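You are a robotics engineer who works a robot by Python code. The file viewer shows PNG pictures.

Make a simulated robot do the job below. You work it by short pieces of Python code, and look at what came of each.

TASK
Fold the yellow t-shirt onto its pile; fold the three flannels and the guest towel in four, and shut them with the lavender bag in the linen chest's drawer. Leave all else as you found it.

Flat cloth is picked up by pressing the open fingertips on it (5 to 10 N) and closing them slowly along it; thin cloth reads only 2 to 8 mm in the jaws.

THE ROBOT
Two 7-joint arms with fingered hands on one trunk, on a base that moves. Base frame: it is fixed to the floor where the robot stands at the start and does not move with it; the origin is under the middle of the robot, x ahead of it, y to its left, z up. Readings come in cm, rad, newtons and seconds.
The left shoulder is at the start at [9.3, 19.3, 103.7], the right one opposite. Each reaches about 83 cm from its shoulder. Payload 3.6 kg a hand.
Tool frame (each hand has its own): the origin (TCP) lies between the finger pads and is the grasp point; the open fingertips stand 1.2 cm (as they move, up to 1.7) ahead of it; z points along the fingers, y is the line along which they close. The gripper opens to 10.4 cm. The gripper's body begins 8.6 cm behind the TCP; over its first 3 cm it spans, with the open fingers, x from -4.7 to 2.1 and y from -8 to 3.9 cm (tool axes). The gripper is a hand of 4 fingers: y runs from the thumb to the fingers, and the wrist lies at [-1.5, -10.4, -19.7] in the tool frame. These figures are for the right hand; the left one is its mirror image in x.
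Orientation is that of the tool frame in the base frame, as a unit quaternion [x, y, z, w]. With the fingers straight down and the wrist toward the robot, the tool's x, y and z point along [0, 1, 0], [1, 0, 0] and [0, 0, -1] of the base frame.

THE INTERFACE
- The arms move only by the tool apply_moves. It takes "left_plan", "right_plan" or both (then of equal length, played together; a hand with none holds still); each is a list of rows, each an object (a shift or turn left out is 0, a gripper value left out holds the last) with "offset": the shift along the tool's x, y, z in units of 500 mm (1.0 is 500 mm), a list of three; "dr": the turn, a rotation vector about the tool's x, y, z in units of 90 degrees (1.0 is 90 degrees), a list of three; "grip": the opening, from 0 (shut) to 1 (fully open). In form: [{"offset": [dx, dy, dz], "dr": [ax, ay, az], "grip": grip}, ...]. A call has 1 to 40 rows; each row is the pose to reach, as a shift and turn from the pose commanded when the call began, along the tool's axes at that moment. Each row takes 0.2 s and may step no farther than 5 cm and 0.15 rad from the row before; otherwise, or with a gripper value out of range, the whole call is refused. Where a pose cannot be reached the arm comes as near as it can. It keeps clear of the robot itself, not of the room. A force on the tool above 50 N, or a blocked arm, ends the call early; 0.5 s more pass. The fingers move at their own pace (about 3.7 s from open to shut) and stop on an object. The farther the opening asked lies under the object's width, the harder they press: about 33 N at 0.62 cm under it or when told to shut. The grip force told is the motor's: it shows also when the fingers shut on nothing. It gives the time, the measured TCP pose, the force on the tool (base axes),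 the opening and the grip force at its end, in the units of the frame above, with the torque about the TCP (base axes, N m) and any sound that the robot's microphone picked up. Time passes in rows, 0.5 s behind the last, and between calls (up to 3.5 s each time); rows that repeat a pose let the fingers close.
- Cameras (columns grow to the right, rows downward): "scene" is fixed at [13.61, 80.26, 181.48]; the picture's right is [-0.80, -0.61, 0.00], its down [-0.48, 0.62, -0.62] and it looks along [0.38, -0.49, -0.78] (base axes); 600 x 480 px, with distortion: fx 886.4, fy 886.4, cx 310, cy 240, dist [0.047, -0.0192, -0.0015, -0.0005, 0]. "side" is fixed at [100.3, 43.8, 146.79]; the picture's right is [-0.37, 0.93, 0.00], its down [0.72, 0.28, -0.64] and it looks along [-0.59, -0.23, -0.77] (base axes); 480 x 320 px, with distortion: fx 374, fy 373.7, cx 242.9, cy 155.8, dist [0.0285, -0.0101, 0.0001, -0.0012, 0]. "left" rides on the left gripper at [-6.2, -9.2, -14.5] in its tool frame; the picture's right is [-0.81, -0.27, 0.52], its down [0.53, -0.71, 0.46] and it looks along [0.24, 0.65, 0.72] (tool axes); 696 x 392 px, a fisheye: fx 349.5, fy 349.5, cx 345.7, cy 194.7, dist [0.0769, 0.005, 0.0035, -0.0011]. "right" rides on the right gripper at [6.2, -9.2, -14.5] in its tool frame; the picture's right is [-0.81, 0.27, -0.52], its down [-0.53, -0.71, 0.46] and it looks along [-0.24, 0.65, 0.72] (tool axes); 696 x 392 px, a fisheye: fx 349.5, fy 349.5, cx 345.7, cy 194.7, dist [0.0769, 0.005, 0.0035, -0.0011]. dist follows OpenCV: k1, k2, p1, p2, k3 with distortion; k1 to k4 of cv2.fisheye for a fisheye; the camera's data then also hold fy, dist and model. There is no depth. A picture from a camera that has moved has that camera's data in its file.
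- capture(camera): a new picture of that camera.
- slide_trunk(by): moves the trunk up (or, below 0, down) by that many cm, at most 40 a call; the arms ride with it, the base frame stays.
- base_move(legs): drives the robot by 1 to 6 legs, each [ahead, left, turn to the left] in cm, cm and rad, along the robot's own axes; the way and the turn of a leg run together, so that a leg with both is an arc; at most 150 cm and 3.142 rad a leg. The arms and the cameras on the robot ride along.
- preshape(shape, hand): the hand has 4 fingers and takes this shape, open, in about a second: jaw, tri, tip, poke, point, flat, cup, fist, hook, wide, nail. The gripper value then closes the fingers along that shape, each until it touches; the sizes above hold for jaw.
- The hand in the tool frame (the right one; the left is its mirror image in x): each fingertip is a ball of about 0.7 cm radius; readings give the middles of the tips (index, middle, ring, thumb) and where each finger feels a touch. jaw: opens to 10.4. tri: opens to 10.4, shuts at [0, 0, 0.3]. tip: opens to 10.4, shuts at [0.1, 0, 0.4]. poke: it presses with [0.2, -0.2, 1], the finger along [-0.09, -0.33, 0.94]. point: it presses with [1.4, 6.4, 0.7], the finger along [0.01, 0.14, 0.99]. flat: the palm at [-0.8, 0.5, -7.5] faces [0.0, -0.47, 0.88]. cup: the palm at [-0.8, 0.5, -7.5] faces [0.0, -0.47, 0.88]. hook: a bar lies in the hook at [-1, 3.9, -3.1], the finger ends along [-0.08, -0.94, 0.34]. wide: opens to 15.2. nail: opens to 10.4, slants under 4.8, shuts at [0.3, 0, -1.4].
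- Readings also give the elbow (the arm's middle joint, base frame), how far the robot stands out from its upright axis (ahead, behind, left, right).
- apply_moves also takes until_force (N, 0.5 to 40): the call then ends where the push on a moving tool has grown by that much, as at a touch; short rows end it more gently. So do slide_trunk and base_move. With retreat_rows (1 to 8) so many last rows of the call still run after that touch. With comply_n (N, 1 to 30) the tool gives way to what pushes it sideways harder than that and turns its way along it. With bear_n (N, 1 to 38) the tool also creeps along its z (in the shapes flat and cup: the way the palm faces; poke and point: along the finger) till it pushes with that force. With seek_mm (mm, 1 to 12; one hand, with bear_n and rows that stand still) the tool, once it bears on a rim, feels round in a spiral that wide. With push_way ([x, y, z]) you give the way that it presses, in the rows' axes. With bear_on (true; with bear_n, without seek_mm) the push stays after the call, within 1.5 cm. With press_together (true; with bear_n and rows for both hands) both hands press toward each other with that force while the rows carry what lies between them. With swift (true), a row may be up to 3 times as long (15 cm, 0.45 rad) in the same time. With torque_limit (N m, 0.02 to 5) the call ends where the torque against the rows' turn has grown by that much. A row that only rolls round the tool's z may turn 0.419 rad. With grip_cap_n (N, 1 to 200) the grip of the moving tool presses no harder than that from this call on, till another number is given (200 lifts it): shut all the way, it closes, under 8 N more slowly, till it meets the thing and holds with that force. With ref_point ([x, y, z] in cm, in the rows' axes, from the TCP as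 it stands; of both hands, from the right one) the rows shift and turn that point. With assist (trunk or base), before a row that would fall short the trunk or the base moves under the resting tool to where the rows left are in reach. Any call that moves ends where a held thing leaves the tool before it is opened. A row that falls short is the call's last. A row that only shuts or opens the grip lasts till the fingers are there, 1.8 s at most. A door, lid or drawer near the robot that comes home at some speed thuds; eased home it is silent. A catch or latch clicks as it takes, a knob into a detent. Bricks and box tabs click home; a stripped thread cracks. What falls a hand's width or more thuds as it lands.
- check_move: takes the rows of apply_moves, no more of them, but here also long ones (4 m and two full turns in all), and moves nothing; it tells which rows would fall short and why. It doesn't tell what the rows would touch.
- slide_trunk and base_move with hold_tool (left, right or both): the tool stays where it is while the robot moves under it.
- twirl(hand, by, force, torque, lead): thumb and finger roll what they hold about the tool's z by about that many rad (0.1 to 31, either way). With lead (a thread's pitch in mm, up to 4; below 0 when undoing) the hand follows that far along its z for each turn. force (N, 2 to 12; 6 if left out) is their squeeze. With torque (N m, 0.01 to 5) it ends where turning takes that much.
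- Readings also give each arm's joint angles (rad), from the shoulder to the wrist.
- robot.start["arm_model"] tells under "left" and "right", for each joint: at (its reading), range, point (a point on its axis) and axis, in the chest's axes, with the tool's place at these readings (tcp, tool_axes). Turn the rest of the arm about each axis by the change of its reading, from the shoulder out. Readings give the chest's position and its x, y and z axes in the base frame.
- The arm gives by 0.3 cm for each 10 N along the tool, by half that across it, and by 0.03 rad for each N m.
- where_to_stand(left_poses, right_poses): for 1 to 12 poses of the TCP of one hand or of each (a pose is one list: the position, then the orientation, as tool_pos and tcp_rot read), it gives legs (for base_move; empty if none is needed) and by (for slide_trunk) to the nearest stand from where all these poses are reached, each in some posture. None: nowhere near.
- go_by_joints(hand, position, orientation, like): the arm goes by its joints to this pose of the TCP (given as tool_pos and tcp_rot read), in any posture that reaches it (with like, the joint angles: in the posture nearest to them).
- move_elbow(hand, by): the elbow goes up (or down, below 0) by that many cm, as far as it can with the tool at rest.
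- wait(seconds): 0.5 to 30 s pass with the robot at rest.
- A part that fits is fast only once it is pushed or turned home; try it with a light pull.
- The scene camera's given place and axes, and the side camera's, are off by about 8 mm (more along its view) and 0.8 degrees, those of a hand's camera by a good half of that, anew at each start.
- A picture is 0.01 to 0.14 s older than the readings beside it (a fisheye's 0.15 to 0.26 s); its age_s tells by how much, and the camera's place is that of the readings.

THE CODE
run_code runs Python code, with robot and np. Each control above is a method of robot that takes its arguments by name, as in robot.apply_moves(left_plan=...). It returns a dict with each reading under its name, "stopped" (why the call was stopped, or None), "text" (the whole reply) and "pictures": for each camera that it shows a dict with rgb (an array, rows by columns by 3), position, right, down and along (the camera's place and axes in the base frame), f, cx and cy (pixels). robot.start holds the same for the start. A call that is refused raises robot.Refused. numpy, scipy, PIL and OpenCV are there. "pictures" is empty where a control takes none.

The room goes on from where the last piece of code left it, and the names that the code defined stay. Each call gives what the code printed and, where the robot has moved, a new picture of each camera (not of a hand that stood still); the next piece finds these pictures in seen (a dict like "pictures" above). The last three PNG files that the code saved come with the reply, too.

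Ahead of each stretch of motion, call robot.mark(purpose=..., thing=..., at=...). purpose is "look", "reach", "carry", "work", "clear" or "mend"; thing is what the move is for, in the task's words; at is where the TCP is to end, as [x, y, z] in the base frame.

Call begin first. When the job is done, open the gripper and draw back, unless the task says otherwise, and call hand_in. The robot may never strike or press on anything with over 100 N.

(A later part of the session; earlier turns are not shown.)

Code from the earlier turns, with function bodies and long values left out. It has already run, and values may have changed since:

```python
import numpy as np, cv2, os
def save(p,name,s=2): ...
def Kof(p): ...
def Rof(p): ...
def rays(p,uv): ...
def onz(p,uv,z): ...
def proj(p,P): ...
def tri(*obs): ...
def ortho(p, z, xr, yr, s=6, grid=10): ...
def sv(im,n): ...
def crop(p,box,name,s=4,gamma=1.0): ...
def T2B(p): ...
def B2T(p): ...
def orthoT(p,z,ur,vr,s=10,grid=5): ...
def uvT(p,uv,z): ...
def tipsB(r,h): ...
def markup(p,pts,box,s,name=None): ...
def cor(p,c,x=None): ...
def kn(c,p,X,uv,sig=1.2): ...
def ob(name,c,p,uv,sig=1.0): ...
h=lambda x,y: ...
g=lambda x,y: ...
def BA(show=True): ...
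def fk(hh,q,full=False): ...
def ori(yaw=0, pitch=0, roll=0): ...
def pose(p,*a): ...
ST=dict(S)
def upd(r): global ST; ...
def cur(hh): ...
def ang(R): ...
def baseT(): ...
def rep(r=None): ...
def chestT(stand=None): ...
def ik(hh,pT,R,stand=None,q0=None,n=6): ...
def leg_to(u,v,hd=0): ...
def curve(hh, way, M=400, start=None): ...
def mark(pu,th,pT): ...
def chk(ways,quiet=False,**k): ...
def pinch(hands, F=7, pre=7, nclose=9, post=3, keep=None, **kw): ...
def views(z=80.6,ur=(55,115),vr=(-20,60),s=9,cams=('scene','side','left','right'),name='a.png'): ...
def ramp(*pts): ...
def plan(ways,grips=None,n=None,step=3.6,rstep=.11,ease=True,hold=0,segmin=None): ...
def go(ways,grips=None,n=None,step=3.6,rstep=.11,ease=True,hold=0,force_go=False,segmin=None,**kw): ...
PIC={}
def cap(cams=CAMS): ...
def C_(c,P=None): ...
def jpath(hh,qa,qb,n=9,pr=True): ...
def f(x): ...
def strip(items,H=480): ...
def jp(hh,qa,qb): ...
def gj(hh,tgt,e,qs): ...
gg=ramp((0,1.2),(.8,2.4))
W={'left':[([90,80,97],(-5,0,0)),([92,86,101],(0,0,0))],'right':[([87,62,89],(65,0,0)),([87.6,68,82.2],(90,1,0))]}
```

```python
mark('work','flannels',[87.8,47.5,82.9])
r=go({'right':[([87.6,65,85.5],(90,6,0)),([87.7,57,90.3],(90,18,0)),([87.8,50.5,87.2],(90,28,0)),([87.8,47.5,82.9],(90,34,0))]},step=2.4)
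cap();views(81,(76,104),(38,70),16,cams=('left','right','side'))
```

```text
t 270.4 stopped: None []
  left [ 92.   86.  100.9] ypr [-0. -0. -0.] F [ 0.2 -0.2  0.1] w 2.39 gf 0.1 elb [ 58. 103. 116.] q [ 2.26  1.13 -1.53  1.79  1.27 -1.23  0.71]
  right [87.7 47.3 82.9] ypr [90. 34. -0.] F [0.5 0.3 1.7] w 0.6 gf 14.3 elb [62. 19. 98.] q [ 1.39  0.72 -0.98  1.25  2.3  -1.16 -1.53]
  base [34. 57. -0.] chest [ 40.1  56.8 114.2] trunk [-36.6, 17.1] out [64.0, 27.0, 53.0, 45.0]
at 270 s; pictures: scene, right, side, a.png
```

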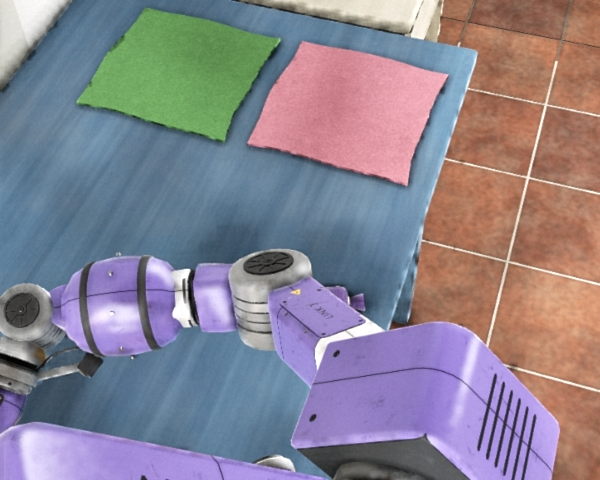

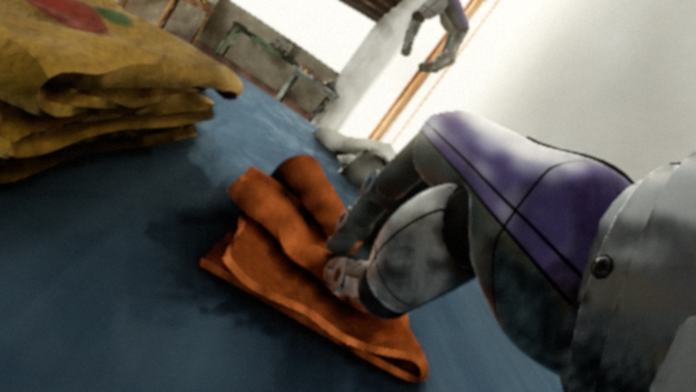

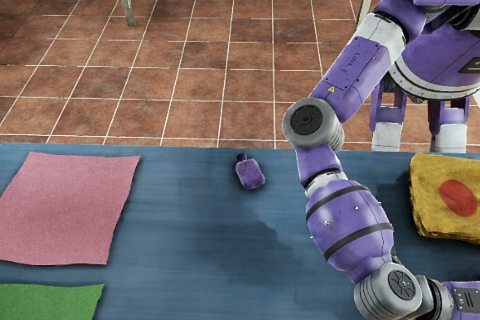

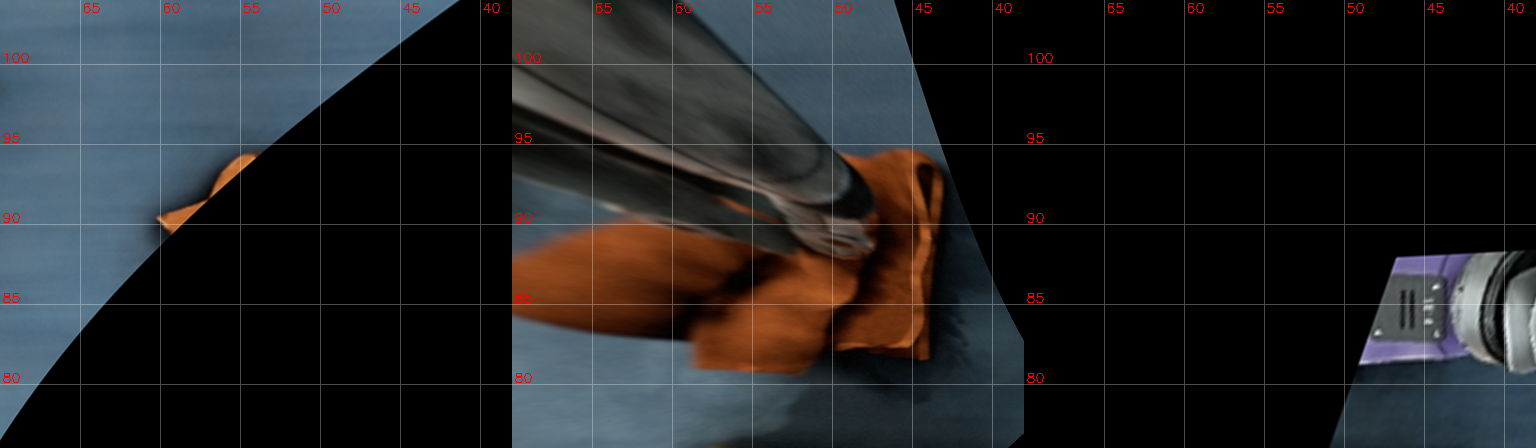

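```python
W={'right':[([87.7,46.3,83.3],(90,26,0)),([87.3,43.5,83.1],(90,6,0)),([87,41.3,83.3],(90,-2,0)),([87,42,93],(70,-3,0))]}
mark('clear','flannels',[87,42,93])
r=go(W,{'right':ramp((0,1.2),(.8,2.6))},segmin=[3,3,1,0])
cap();views(81.3,(76,104),(36,68),16,cams=('left','right','side'))
```

```text
t 273.4 stopped: None []
  left [ 92.   86.  100.9] ypr [-0. -0. -0.] F [ 0.3 -0.2  0.1] w 2.39 gf 0.0 elb [ 58. 103. 116.] q [ 2.26  1.13 -1.53  1.79  1.27 -1.22  0.71]
  right [87.  42.  92.9] ypr [70. -3. -0.] F [0.6 0.2 0. ] w 2.47 gf 0.0 elb [ 63.  15. 109.] q [ 1.87  0.91 -1.25  1.72  1.71 -1.18 -0.48]
  base [34. 57. -0.] chest [ 40.1  56.8 114.3] trunk [-36.6, 17.1] out [64.0, 27.0, 53.0, 50.0]
at 273 s; pictures: scene, right, side, a.png
```

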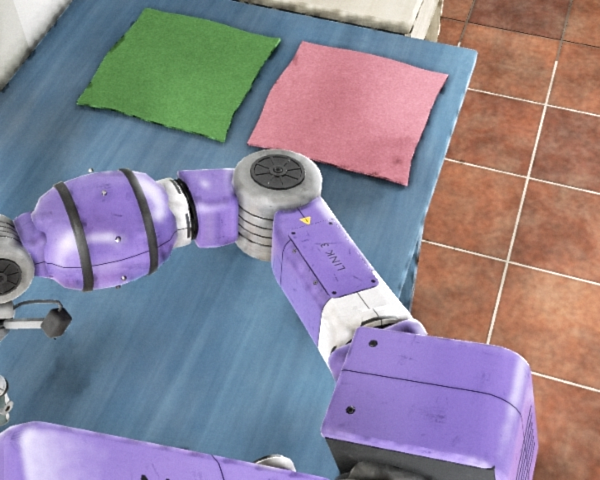

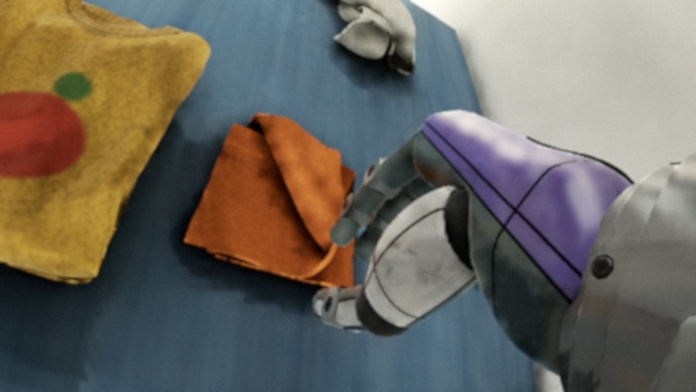

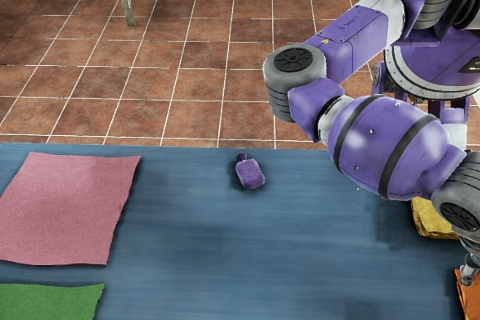

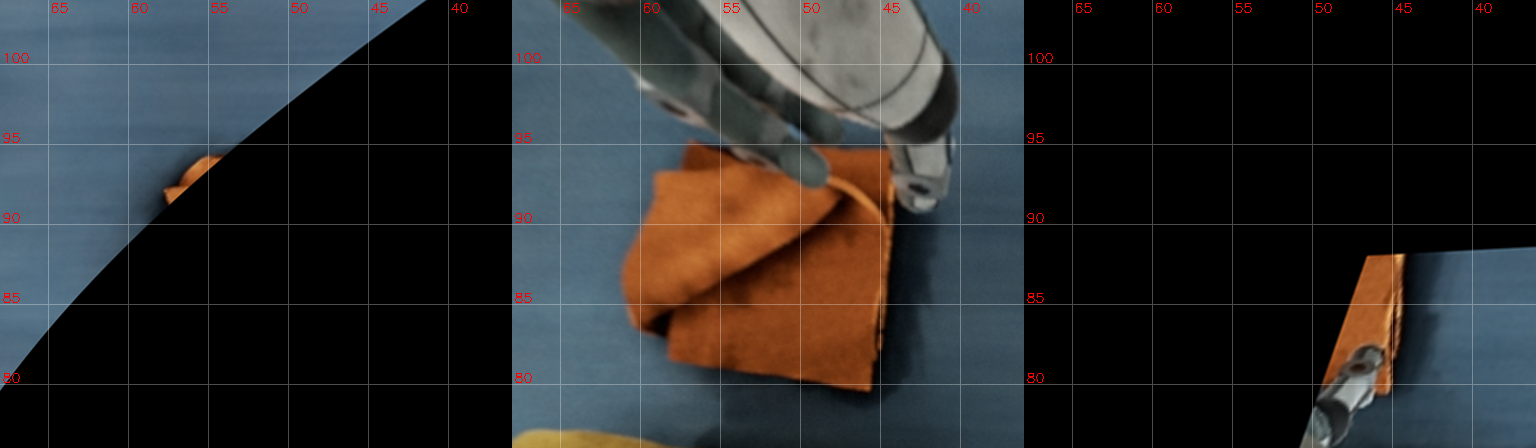

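```python
cap(); rep()
sv(np.asarray(PIC['right']['rgb']).astype(np.uint8),'r.png')
im=strip([(PIC['scene'],(0,0,600,480)),(PIC['side'],(0,0,480,320))],480); sv(im,'b.png')
sv(strip([(PIC['left'],(0,0,696,392))],700),'l.png')
sv(strip([(PIC['right'],(0,0,696,392))],784),'r.png')
```

```text
left [ 92.   86.  100.9] ypr [-0. -0. -0.] F [ 0.3 -0.2  0.1] w 2.39 gf 0.0 elb [ 58. 103. 116.] q [ 2.26  1.13 -1.53  1.79  1.27 -1.22  0.71]
  right [87.  42.  92.9] ypr [70. -3. -0.] F [0.6 0.2 0. ] w 2.47 gf 0.0 elb [ 63.  15. 109.] q [ 1.87  0.91 -1.25  1.72  1.71 -1.18 -0.48]
  base [34. 57. -0.] chest [ 40.1  56.8 114.3] trunk [-36.6, 17.1] out [64.0, 27.0, 53.0, 50.0]
at 273 s; pictures: b.png, l.png, r.png
```

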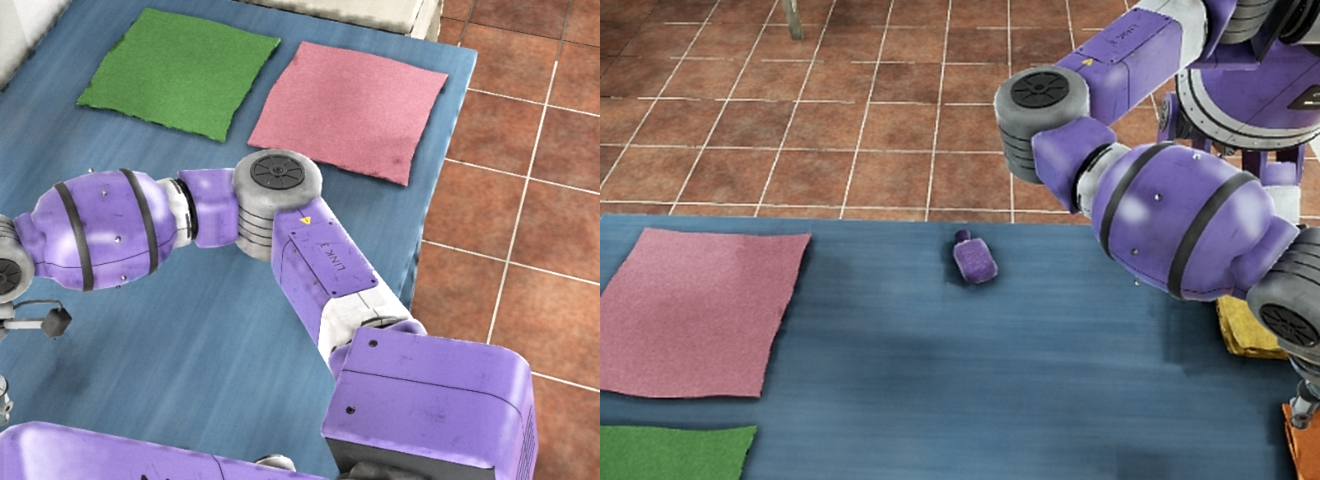

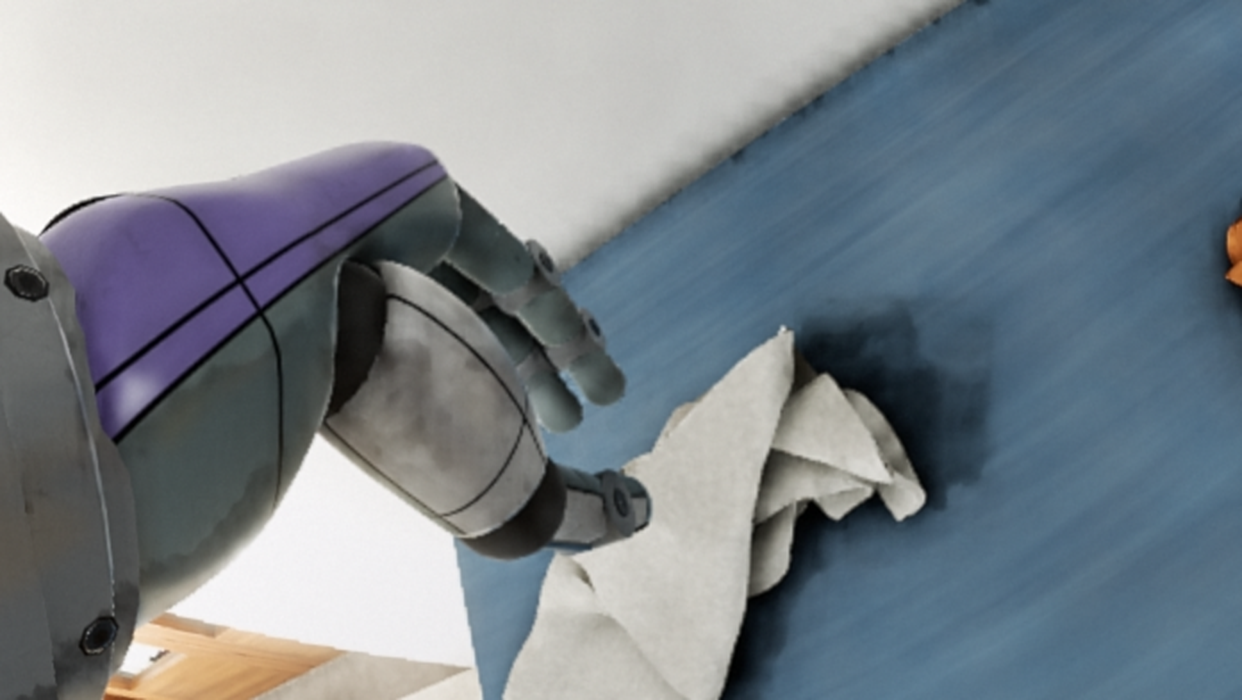

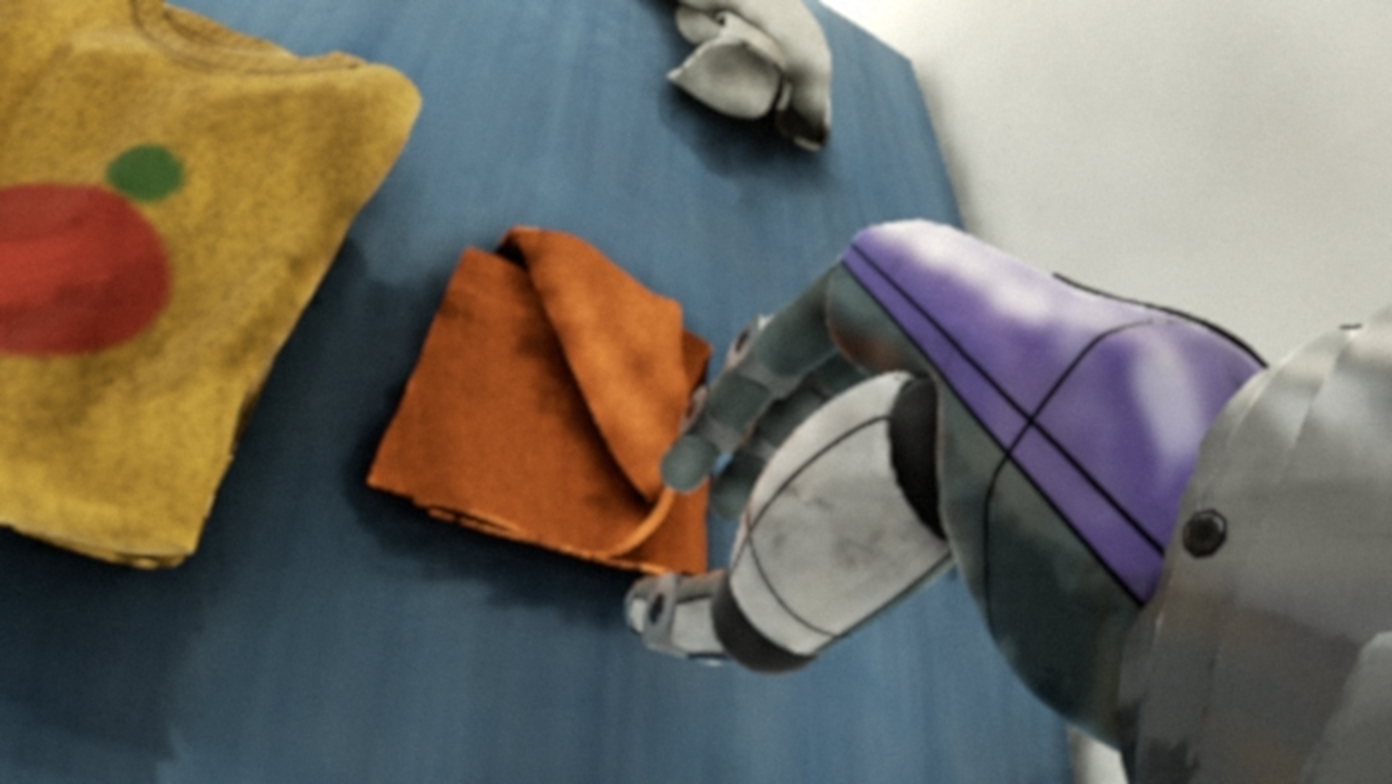

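```python
crop(PIC['right'],(170,100,370,300),'r.png',5,0.7)
views(81.5,(72,102),(38,68),22,cams=('right',))
crop(PIC['left'],(620,80,696,200),'l.png',5,0.8)
print(PIC['right']['position'],B2T(PIC['right']['position']))
```

```text
[ 62.32  59.63 107.81] [ 78.33834668  36.09186528 107.81      ]
at 273 s; pictures: r.png, a.png, l.png
```

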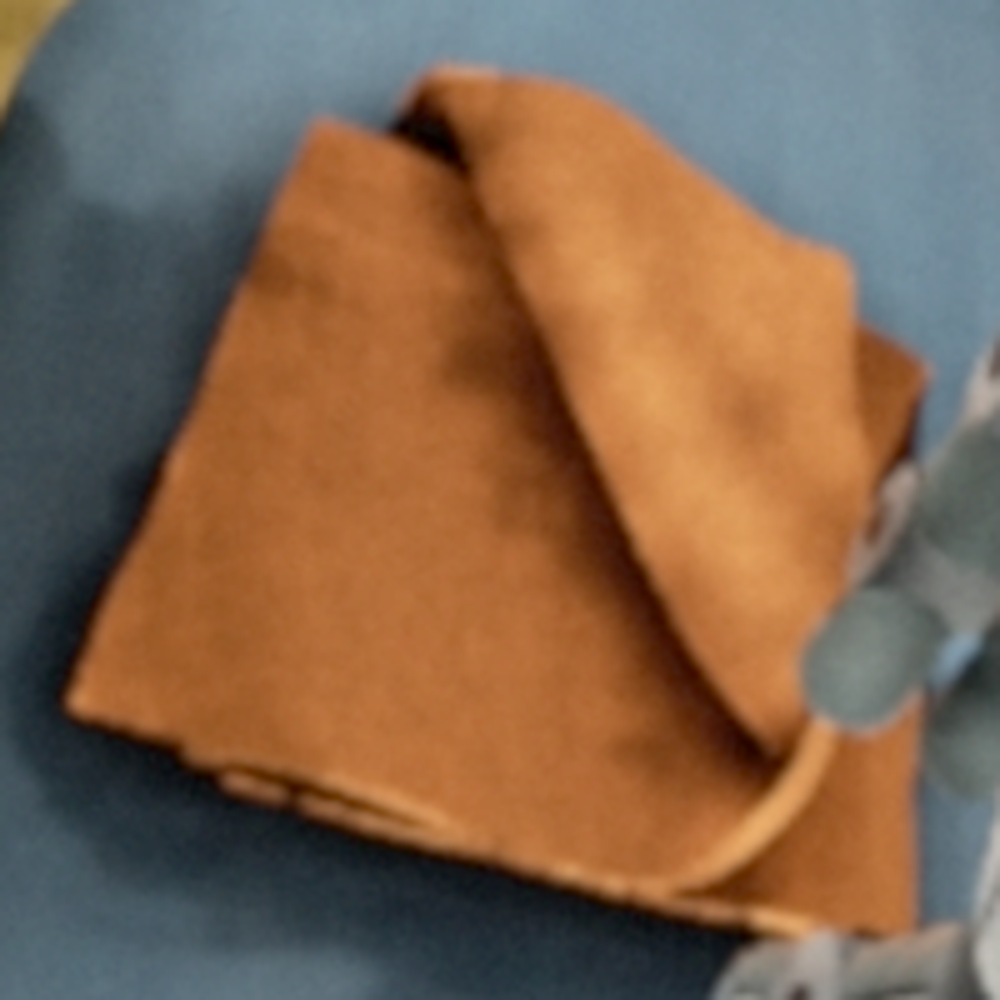

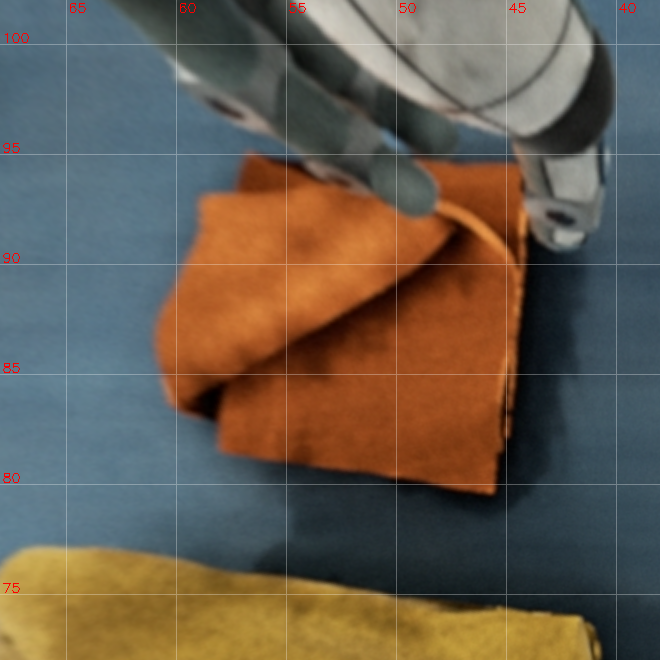

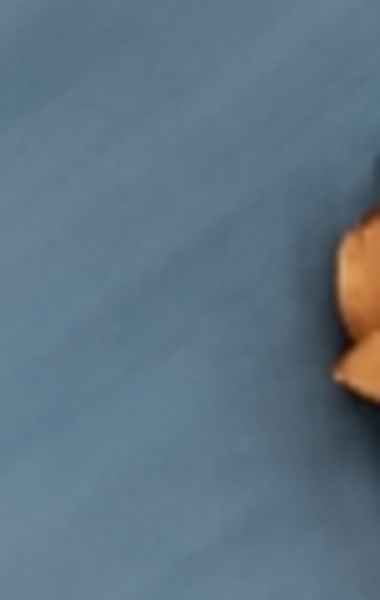

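```python
P0={c:PIC[c] for c in PIC}
mark('mend','orange flannel',(91.5,56.5,90.5))
r=go({'right':[((91.5,56.5,90.5),(45,0,0))]},grips={'right':3.0})
cap(['right'])
sv(strip([(PIC['right'],(0,0,696,392))],784),'r.png')
views(81.5,(72,102),(38,68),22,cams=('right',))
```

```text
t 275.3 stopped: None []
  left [ 92.   86.  100.9] ypr [-0. -0. -0.] F [0.1 0.1 0.1] w 2.39 gf 0.0 elb [ 58. 103. 116.] q [ 2.26  1.13 -1.53  1.79  1.27 -1.22  0.71]
  right [91.6 56.5 90.4] ypr [45. -0. -0.] F [0.3 0.1 0.1] w 2.81 gf 0.0 elb [ 70.  24. 108.] q [ 1.89  0.55 -1.38  1.66  1.18 -1.06  0.36]
  base [34. 57. -0.] chest [ 40.1  56.8 114.3] trunk [-36.6, 17.1] out [64.0, 27.0, 53.0, 40.0]
at 275 s; pictures: scene, right, side, r.png, a.png
```

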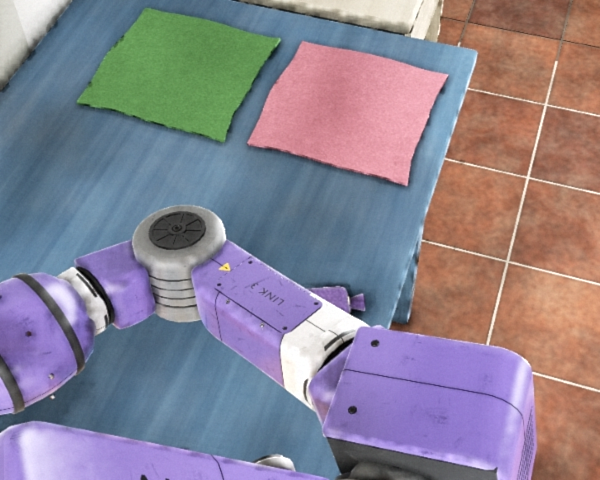

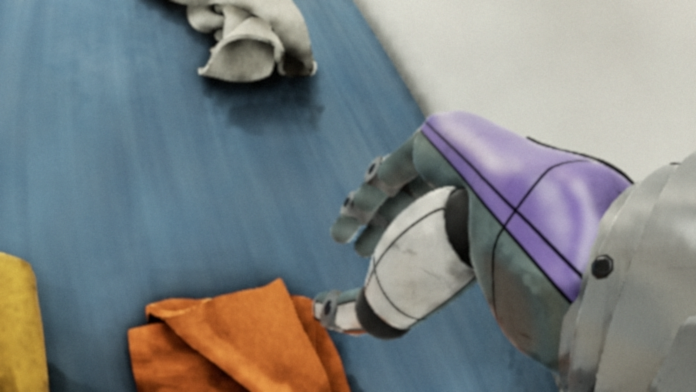

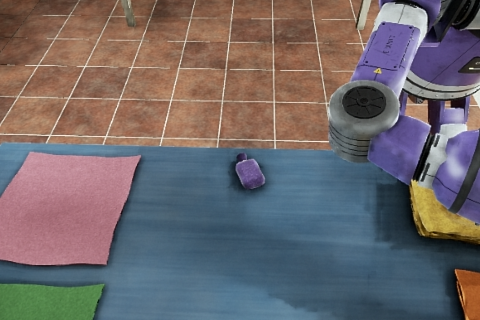

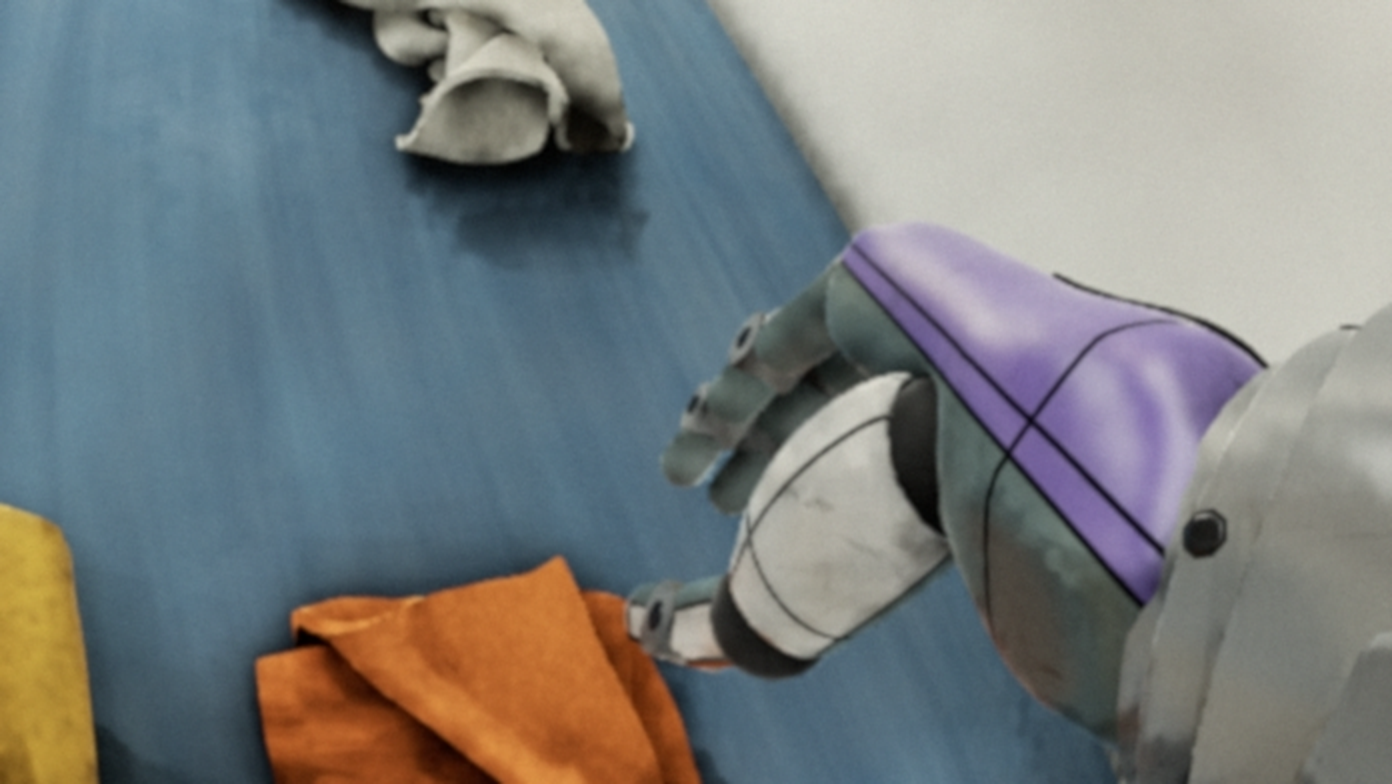

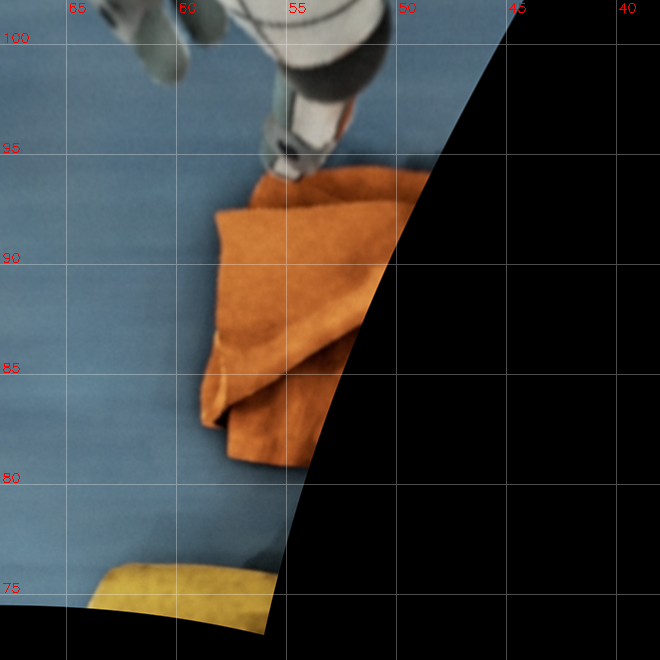

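```python
a=C_('right',P0);b=C_('right')
for n,p1,p2 in [('corner',(340,152),(280,277.5)),('nearleft',(234,124),(127.5,329)),('loop',(255,116),(146,306)),('farleft',(355,174),(312,298))]:
    X,e=tri((a,p1),(b,p2));print(n,B2T(X).round(1),e)
crop(PIC['right'],(110,250,370,392),'r.png',5,0.8)
```

```text
corner [92.3 58.1 82.2] [0.35, 0.35]
nearleft [81.4 57.6 82. ] [0.15, 0.15]
loop [82.9 58.4 83. ] [0.28, 0.28]
farleft [94.2 55.9 82.2] [0.32, 0.32]
at 275 s; pictures: r.png
```

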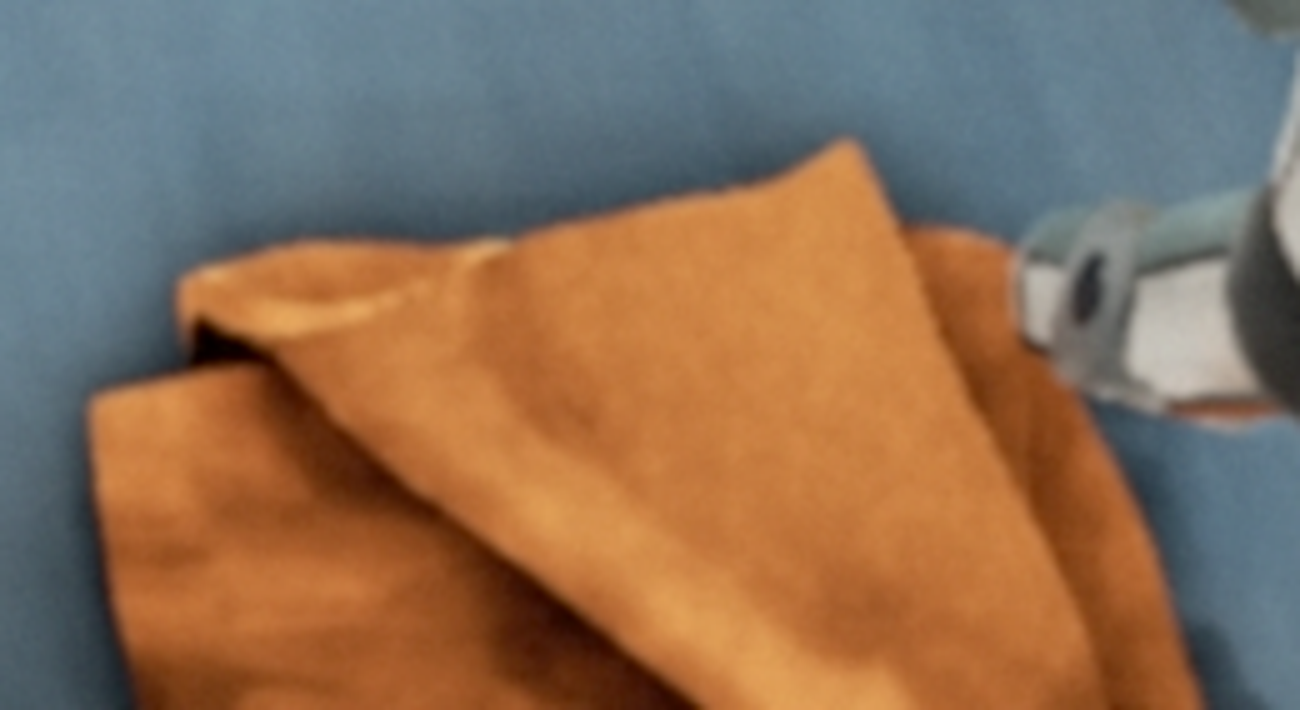

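```python
mark('mend','orange flannel',(91.4,57.1,82.2))
r=go({'right':[((91.4,57.1,82.9),(55,-10,0))]})
r=pinch(['right'],F=3,pre=5,nclose=8,post=2,keep={'right':0.5},grip_cap_n=12)
print(r['right_fingertips'] if 'right_fingertips' in r else None, B2T(tipsB(r,'right')).round(1))
p=B2T(cur('right')[0])
r=go({'right':[((p[0]-1.8,p[1]-1.8,86.5),(52,-5,0))]},step=2.0)
cap(['right'])
crop(PIC['right'],(110,150,450,392),'r.png',4,0.8)
```

```text
t 276.7 stopped: None []
  left [ 92.   86.  100.9] ypr [-0. -0. -0.] F [ 0.1 -0.3  0.1] w 2.39 gf 0.1 elb [ 58. 103. 116.] q [ 2.26  1.13 -1.53  1.79  1.27 -1.22  0.71]
  right [91.4 57.1 82.9] ypr [ 55. -10.   0.] F [0.4 0.4 0.3] w 2.81 gf 0.1 elb [ 71.  28. 106.] q [ 1.84  0.41 -1.45  1.41  1.31 -1.07  0.04]
  base [34. 57. -0.] chest [ 40.1  56.8 114.3] trunk [-36.6, 17.1] out [64.0, 27.0, 53.0, 36.0]
t 283.4 stopped: None []
  left [ 92.   86.  100.9] ypr [-0. -0. -0.] F [ 0.2 -0.2  0.1] w 2.39 gf 0.1 elb [ 58. 103. 116.] q [ 2.26  1.13 -1.53  1.79  1.27 -1.22  0.71]
  right [91.6 57.5 81.7] ypr [ 55. -10.   0.] F [0.7 0.1 2.5] w 0.52 gf 12.2 elb [ 71.  29. 105.] q [ 1.82  0.39 -1.46  1.38  1.3  -1.05  0.03]
  base [34. 57. -0.] chest [ 40.1  56.8 114.3] trunk [-36.6, 17.1] out [64.0, 27.0, 53.0, 35.0]
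[[0.62, 0.79, 0.26], [-1.13, 0.57, 0.21], [-2.72, 0.46, 0.11], [-0.13, -0.05, -0.1]] [[91.5 58.4 81.3]
 [92.8 57.3 81.4]
 [94.1 56.3 81.5]
 [91.7 57.4 81.8]]
t 284.6 stopped: stopped in row 5 (right hand): the held thing left the tool; the commanded pose is now the measured one []
  left [ 92.   86.  100.9] ypr [-0. -0. -0.] F [ 0.1 -0.3  0.1] w 2.39 gf 0.2 elb [ 58. 103. 116.] q [ 2.26  1.13 -1.53  1.79  1.27 -1.22  0.71]
  right [89.8 55.6 86.1] ypr [52. -5. -0.] F [ 0.6 -0.  -0.1] w 0.0 gf 0.4 elb [ 69.  24. 106.] q [ 1.84  0.54 -1.41  1.63  1.24 -1.06  0.18]
  base [34. 57. -0.] chest [ 40.1  56.8 114.3] trunk [-36.6, 17.0] out [64.0, 27.0, 53.0, 40.0]
at 285 s; pictures: scene, right, side, r.png
```

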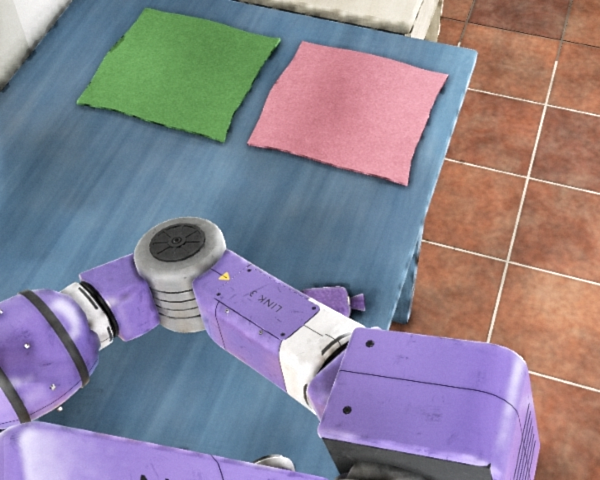

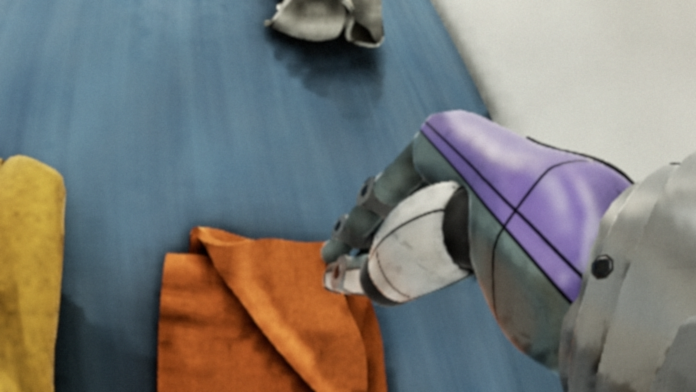

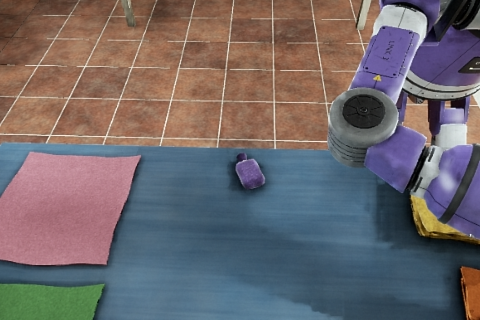

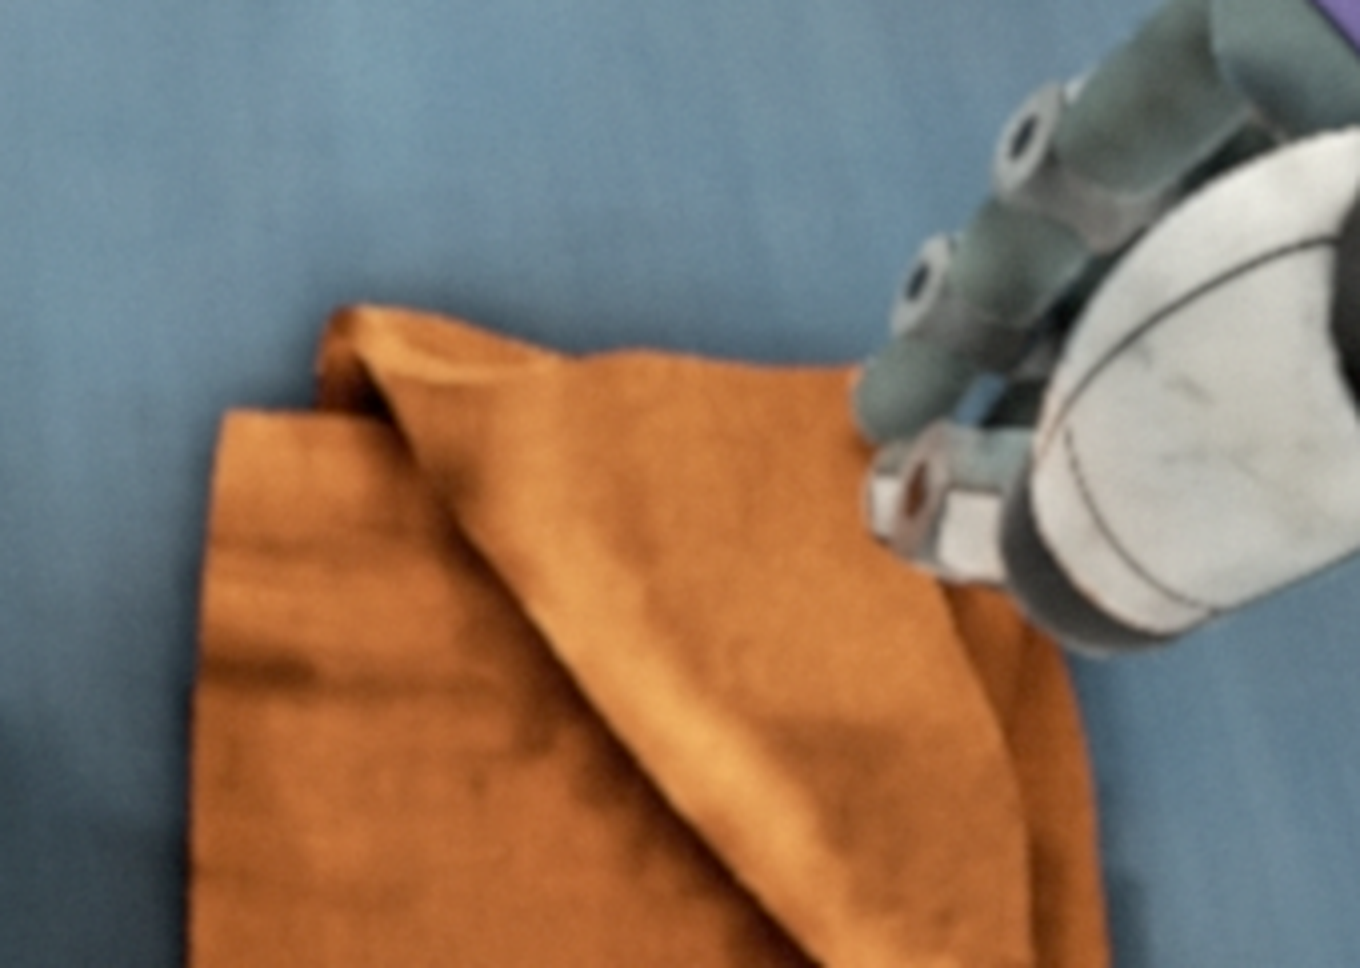

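```python
views(82.0,(72,102),(38,68),22,cams=('right',))
b=C_('right')
for px in [(324,243),(164,253),(196,227),(345,300),(367,338),(382,340)]: print(px,uvT(b,px,82.2))
```

```text
(324, 243) [[91.3 57.8 82.2]]
(164, 253) [[81.6 58.2 82.2]]
(196, 227) [[83.5 59.6 82.2]]
(345, 300) [[91.8 53.9 82.2]]
(367, 338) [[92.7 51.3 82.2]]
(382, 340) [[93.7 50.8 82.2]]
at 285 s; pictures: a.png
```

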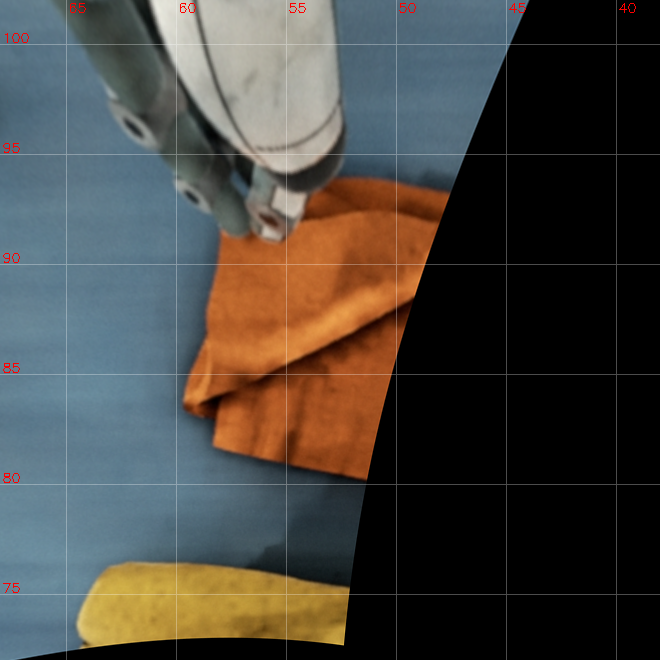

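```python
mark('mend','orange flannel',(89.3,55.0,82.0))
r=go({'right':[((89.4,55.1,85.2),(51,-1,0)),((89.3,55.0,82.9),(50,2,0))]},grips={'right':2.8},segmin=[3,2])
r=pinch(['right'],F=5,pre=5,nclose=8,post=2,keep={'right':0.0},grip_cap_n=16)
print(r['right_fingertips'] if 'right_fingertips' in r else None, B2T(tipsB(r,'right')).round(1))
p=B2T(cur('right')[0])
r=go({'right':[((p[0]-1.2,p[1]-1.2,86.0),(50,4,0))]},step=2.0)
cap(['right'])
crop(PIC['right'],(110,150,450,392),'r.png',4,0.8)
```

```text
t 286.8 stopped: None []
  left [ 92.   86.  100.9] ypr [-0. -0. -0.] F [ 0.1 -0.1  0. ] w 2.39 gf 0.0 elb [ 58. 103. 116.] q [ 2.26  1.13 -1.53  1.79  1.27 -1.22  0.71]
  right [89.3 55.  83. ] ypr [50.  2. -0.] F [-0.1  0.   2. ] w 2.81 gf 0.2 elb [ 67.  22. 104.] q [ 1.72  0.63 -1.4   1.72  1.1  -0.9   0.25]
  base [34. 57. -0.] chest [ 40.1  56.8 114.3] trunk [-36.6, 17.0] out [64.0, 27.0, 53.0, 42.0]
t 291.5 stopped: None []
  left [ 92.   86.  100.9] ypr [-0. -0. -0.] F [ 0.1 -0.3  0. ] w 2.39 gf 0.1 elb [ 58. 103. 116.] q [ 2.26  1.13 -1.53  1.79  1.27 -1.22  0.71]
  right [89.3 55.1 82.4] ypr [50.  2. -0.] F [0.6 0.1 4.4] w 0.62 gf 15.9 elb [ 67.  22. 103.] q [ 1.71  0.62 -1.4   1.71  1.09 -0.88  0.24]
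  base [34. 57. -0.] chest [ 40.1  56.8 114.3] trunk [-36.6, 17.0] out [64.0, 27.0, 53.0, 42.0]
[[0.53, 0.85, 0.24], [-1.05, 0.7, 0.22], [-2.77, 0.69, -0.02], [0.1, 0.1, -0.06]] [[89.5 56.1 82.2]
 [90.6 54.9 82.2]
 [91.9 53.8 82.5]
 [89.3 55.2 82.5]]
t 292.6 stopped: stopped in row 4 (right hand): the held thing left the tool; the commanded pose is now the measured one []
  left [ 92.   86.  100.9] ypr [-0. -0. -0.] F [ 0.1 -0.   0.1] w 2.39 gf 0.0 elb [ 58. 103. 116.] q [ 2.26  1.13 -1.53  1.79  1.27 -1.22  0.71]
  right [88.2 53.8 85.8] ypr [50.  4.  0.] F [0.4 0.1 0.1] w 0.0 gf 0.1 elb [ 66.  20. 104.] q [ 1.73  0.7  -1.35  1.83  1.1  -0.92  0.29]
  base [34. 57. -0.] chest [ 40.1  56.8 114.3] trunk [-36.6, 17.0] out [64.0, 27.0, 53.0, 44.0]
at 293 s; pictures: scene, right, side, r.png
```

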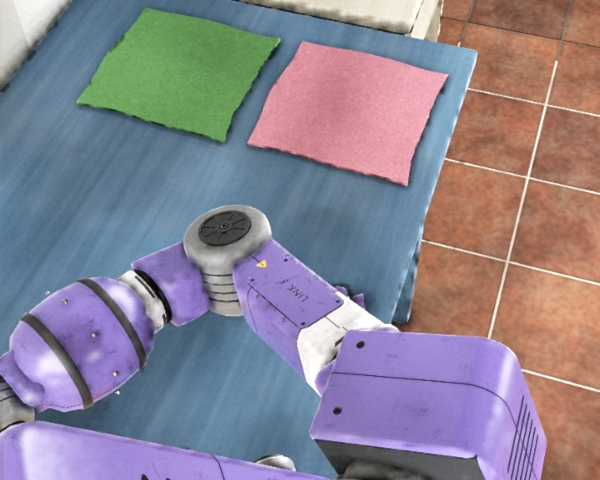

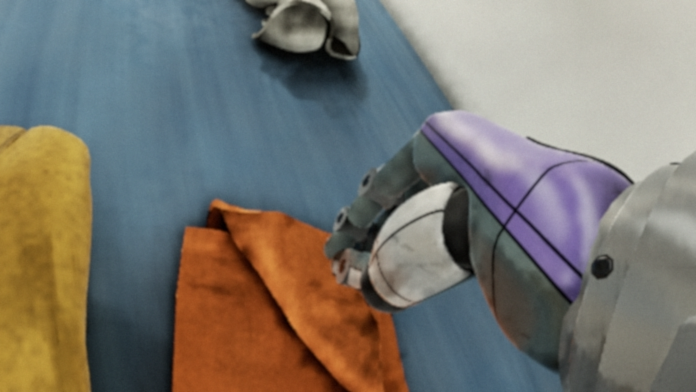

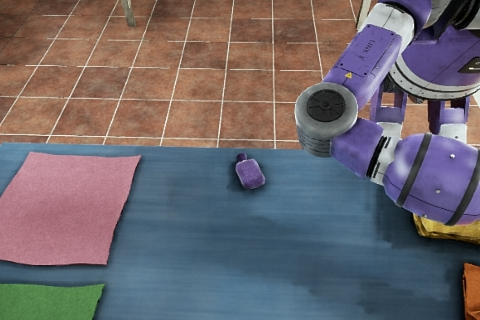

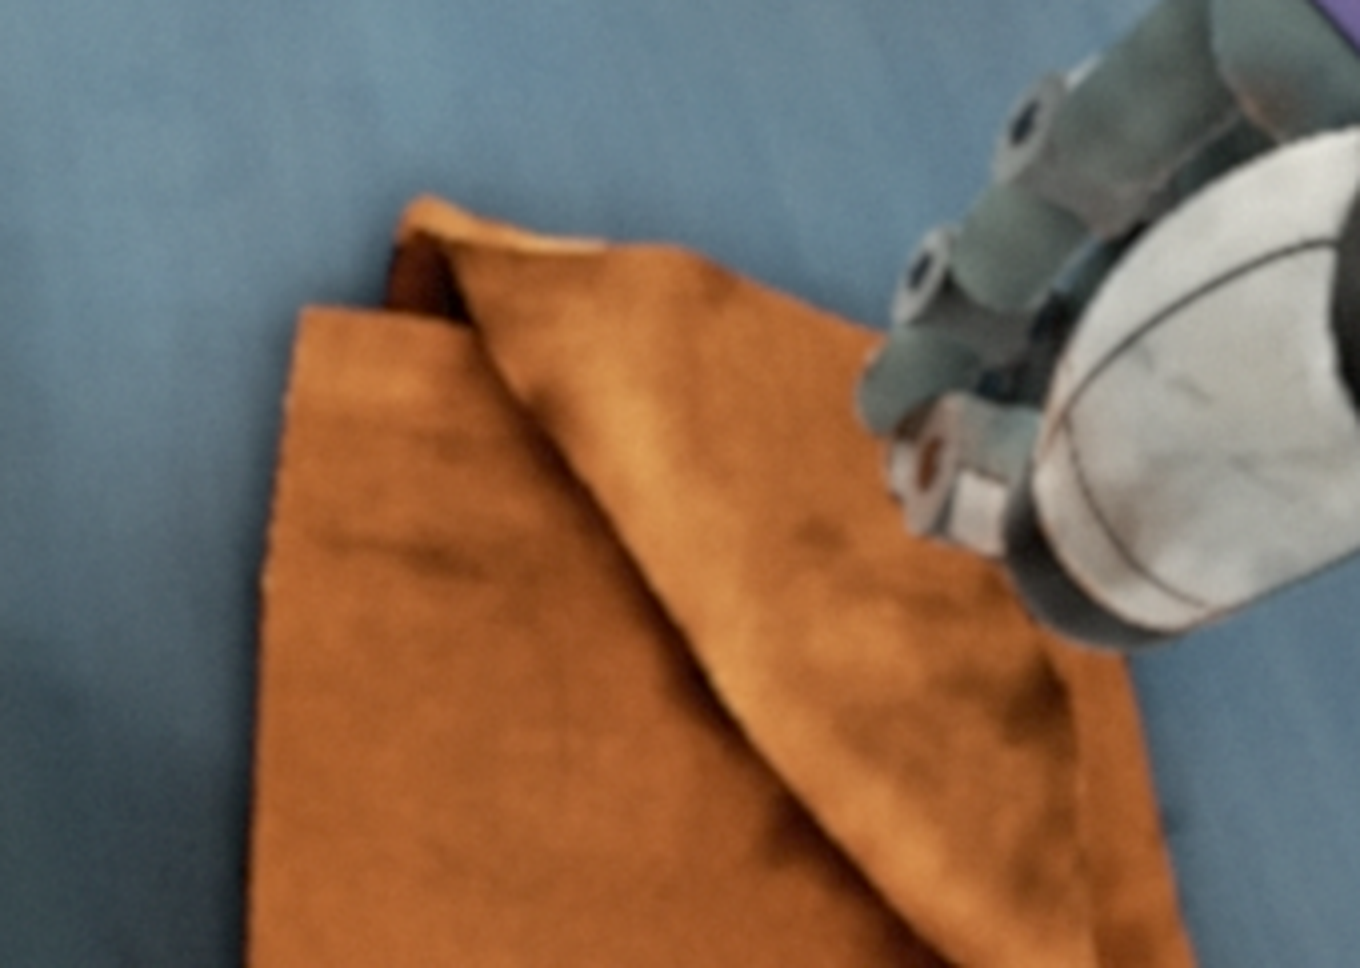

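```python
views(82.3,(72,102),(38,68),22,cams=('right',))
```

```text
at 293 s; pictures: a.png
```

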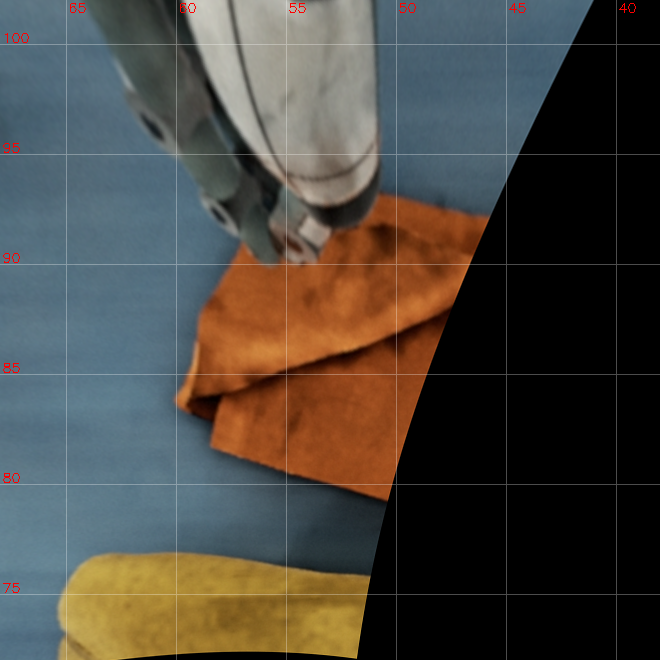

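```python
mark('mend','orange flannel',(80.3,47.8,83.3))
r=go({'right':[((90.0,56.6,84.6),(45,0,0)),((89.3,56.0,83.1),(45,0,0)),((85,52.2,83.2),(48,0,0)),((80.3,47.8,83.3),(58,0,0)),((80.3,45.5,89),(62,0,0))]},step=1.5,grips={'right':0.0})
cap(['right'])
crop(PIC['right'],(110,100,450,392),'r.png',3.5,0.8)
```

```text
t 296.7 stopped: None []
  left [ 92.   86.  100.9] ypr [-0. -0. -0.] F [ 0.2 -0.2 -0.1] w 2.39 gf 0.1 elb [ 58. 103. 116.] q [ 2.26  1.13 -1.53  1.79  1.27 -1.23  0.71]
  right [80.3 45.5 89.1] ypr [62. -0. -0.] F [ 0.7  0.3 -0.3] w 0.0 gf 2.6 elb [ 60.  12. 108.] q [ 1.77  1.03 -1.32  2.09  1.44 -0.98 -0.05]
  base [34. 57. -0.] chest [ 40.1  56.8 114.2] trunk [-36.6, 17.0] out [64.0, 27.0, 53.0, 51.0]
at 297 s; pictures: scene, right, side, r.png
```

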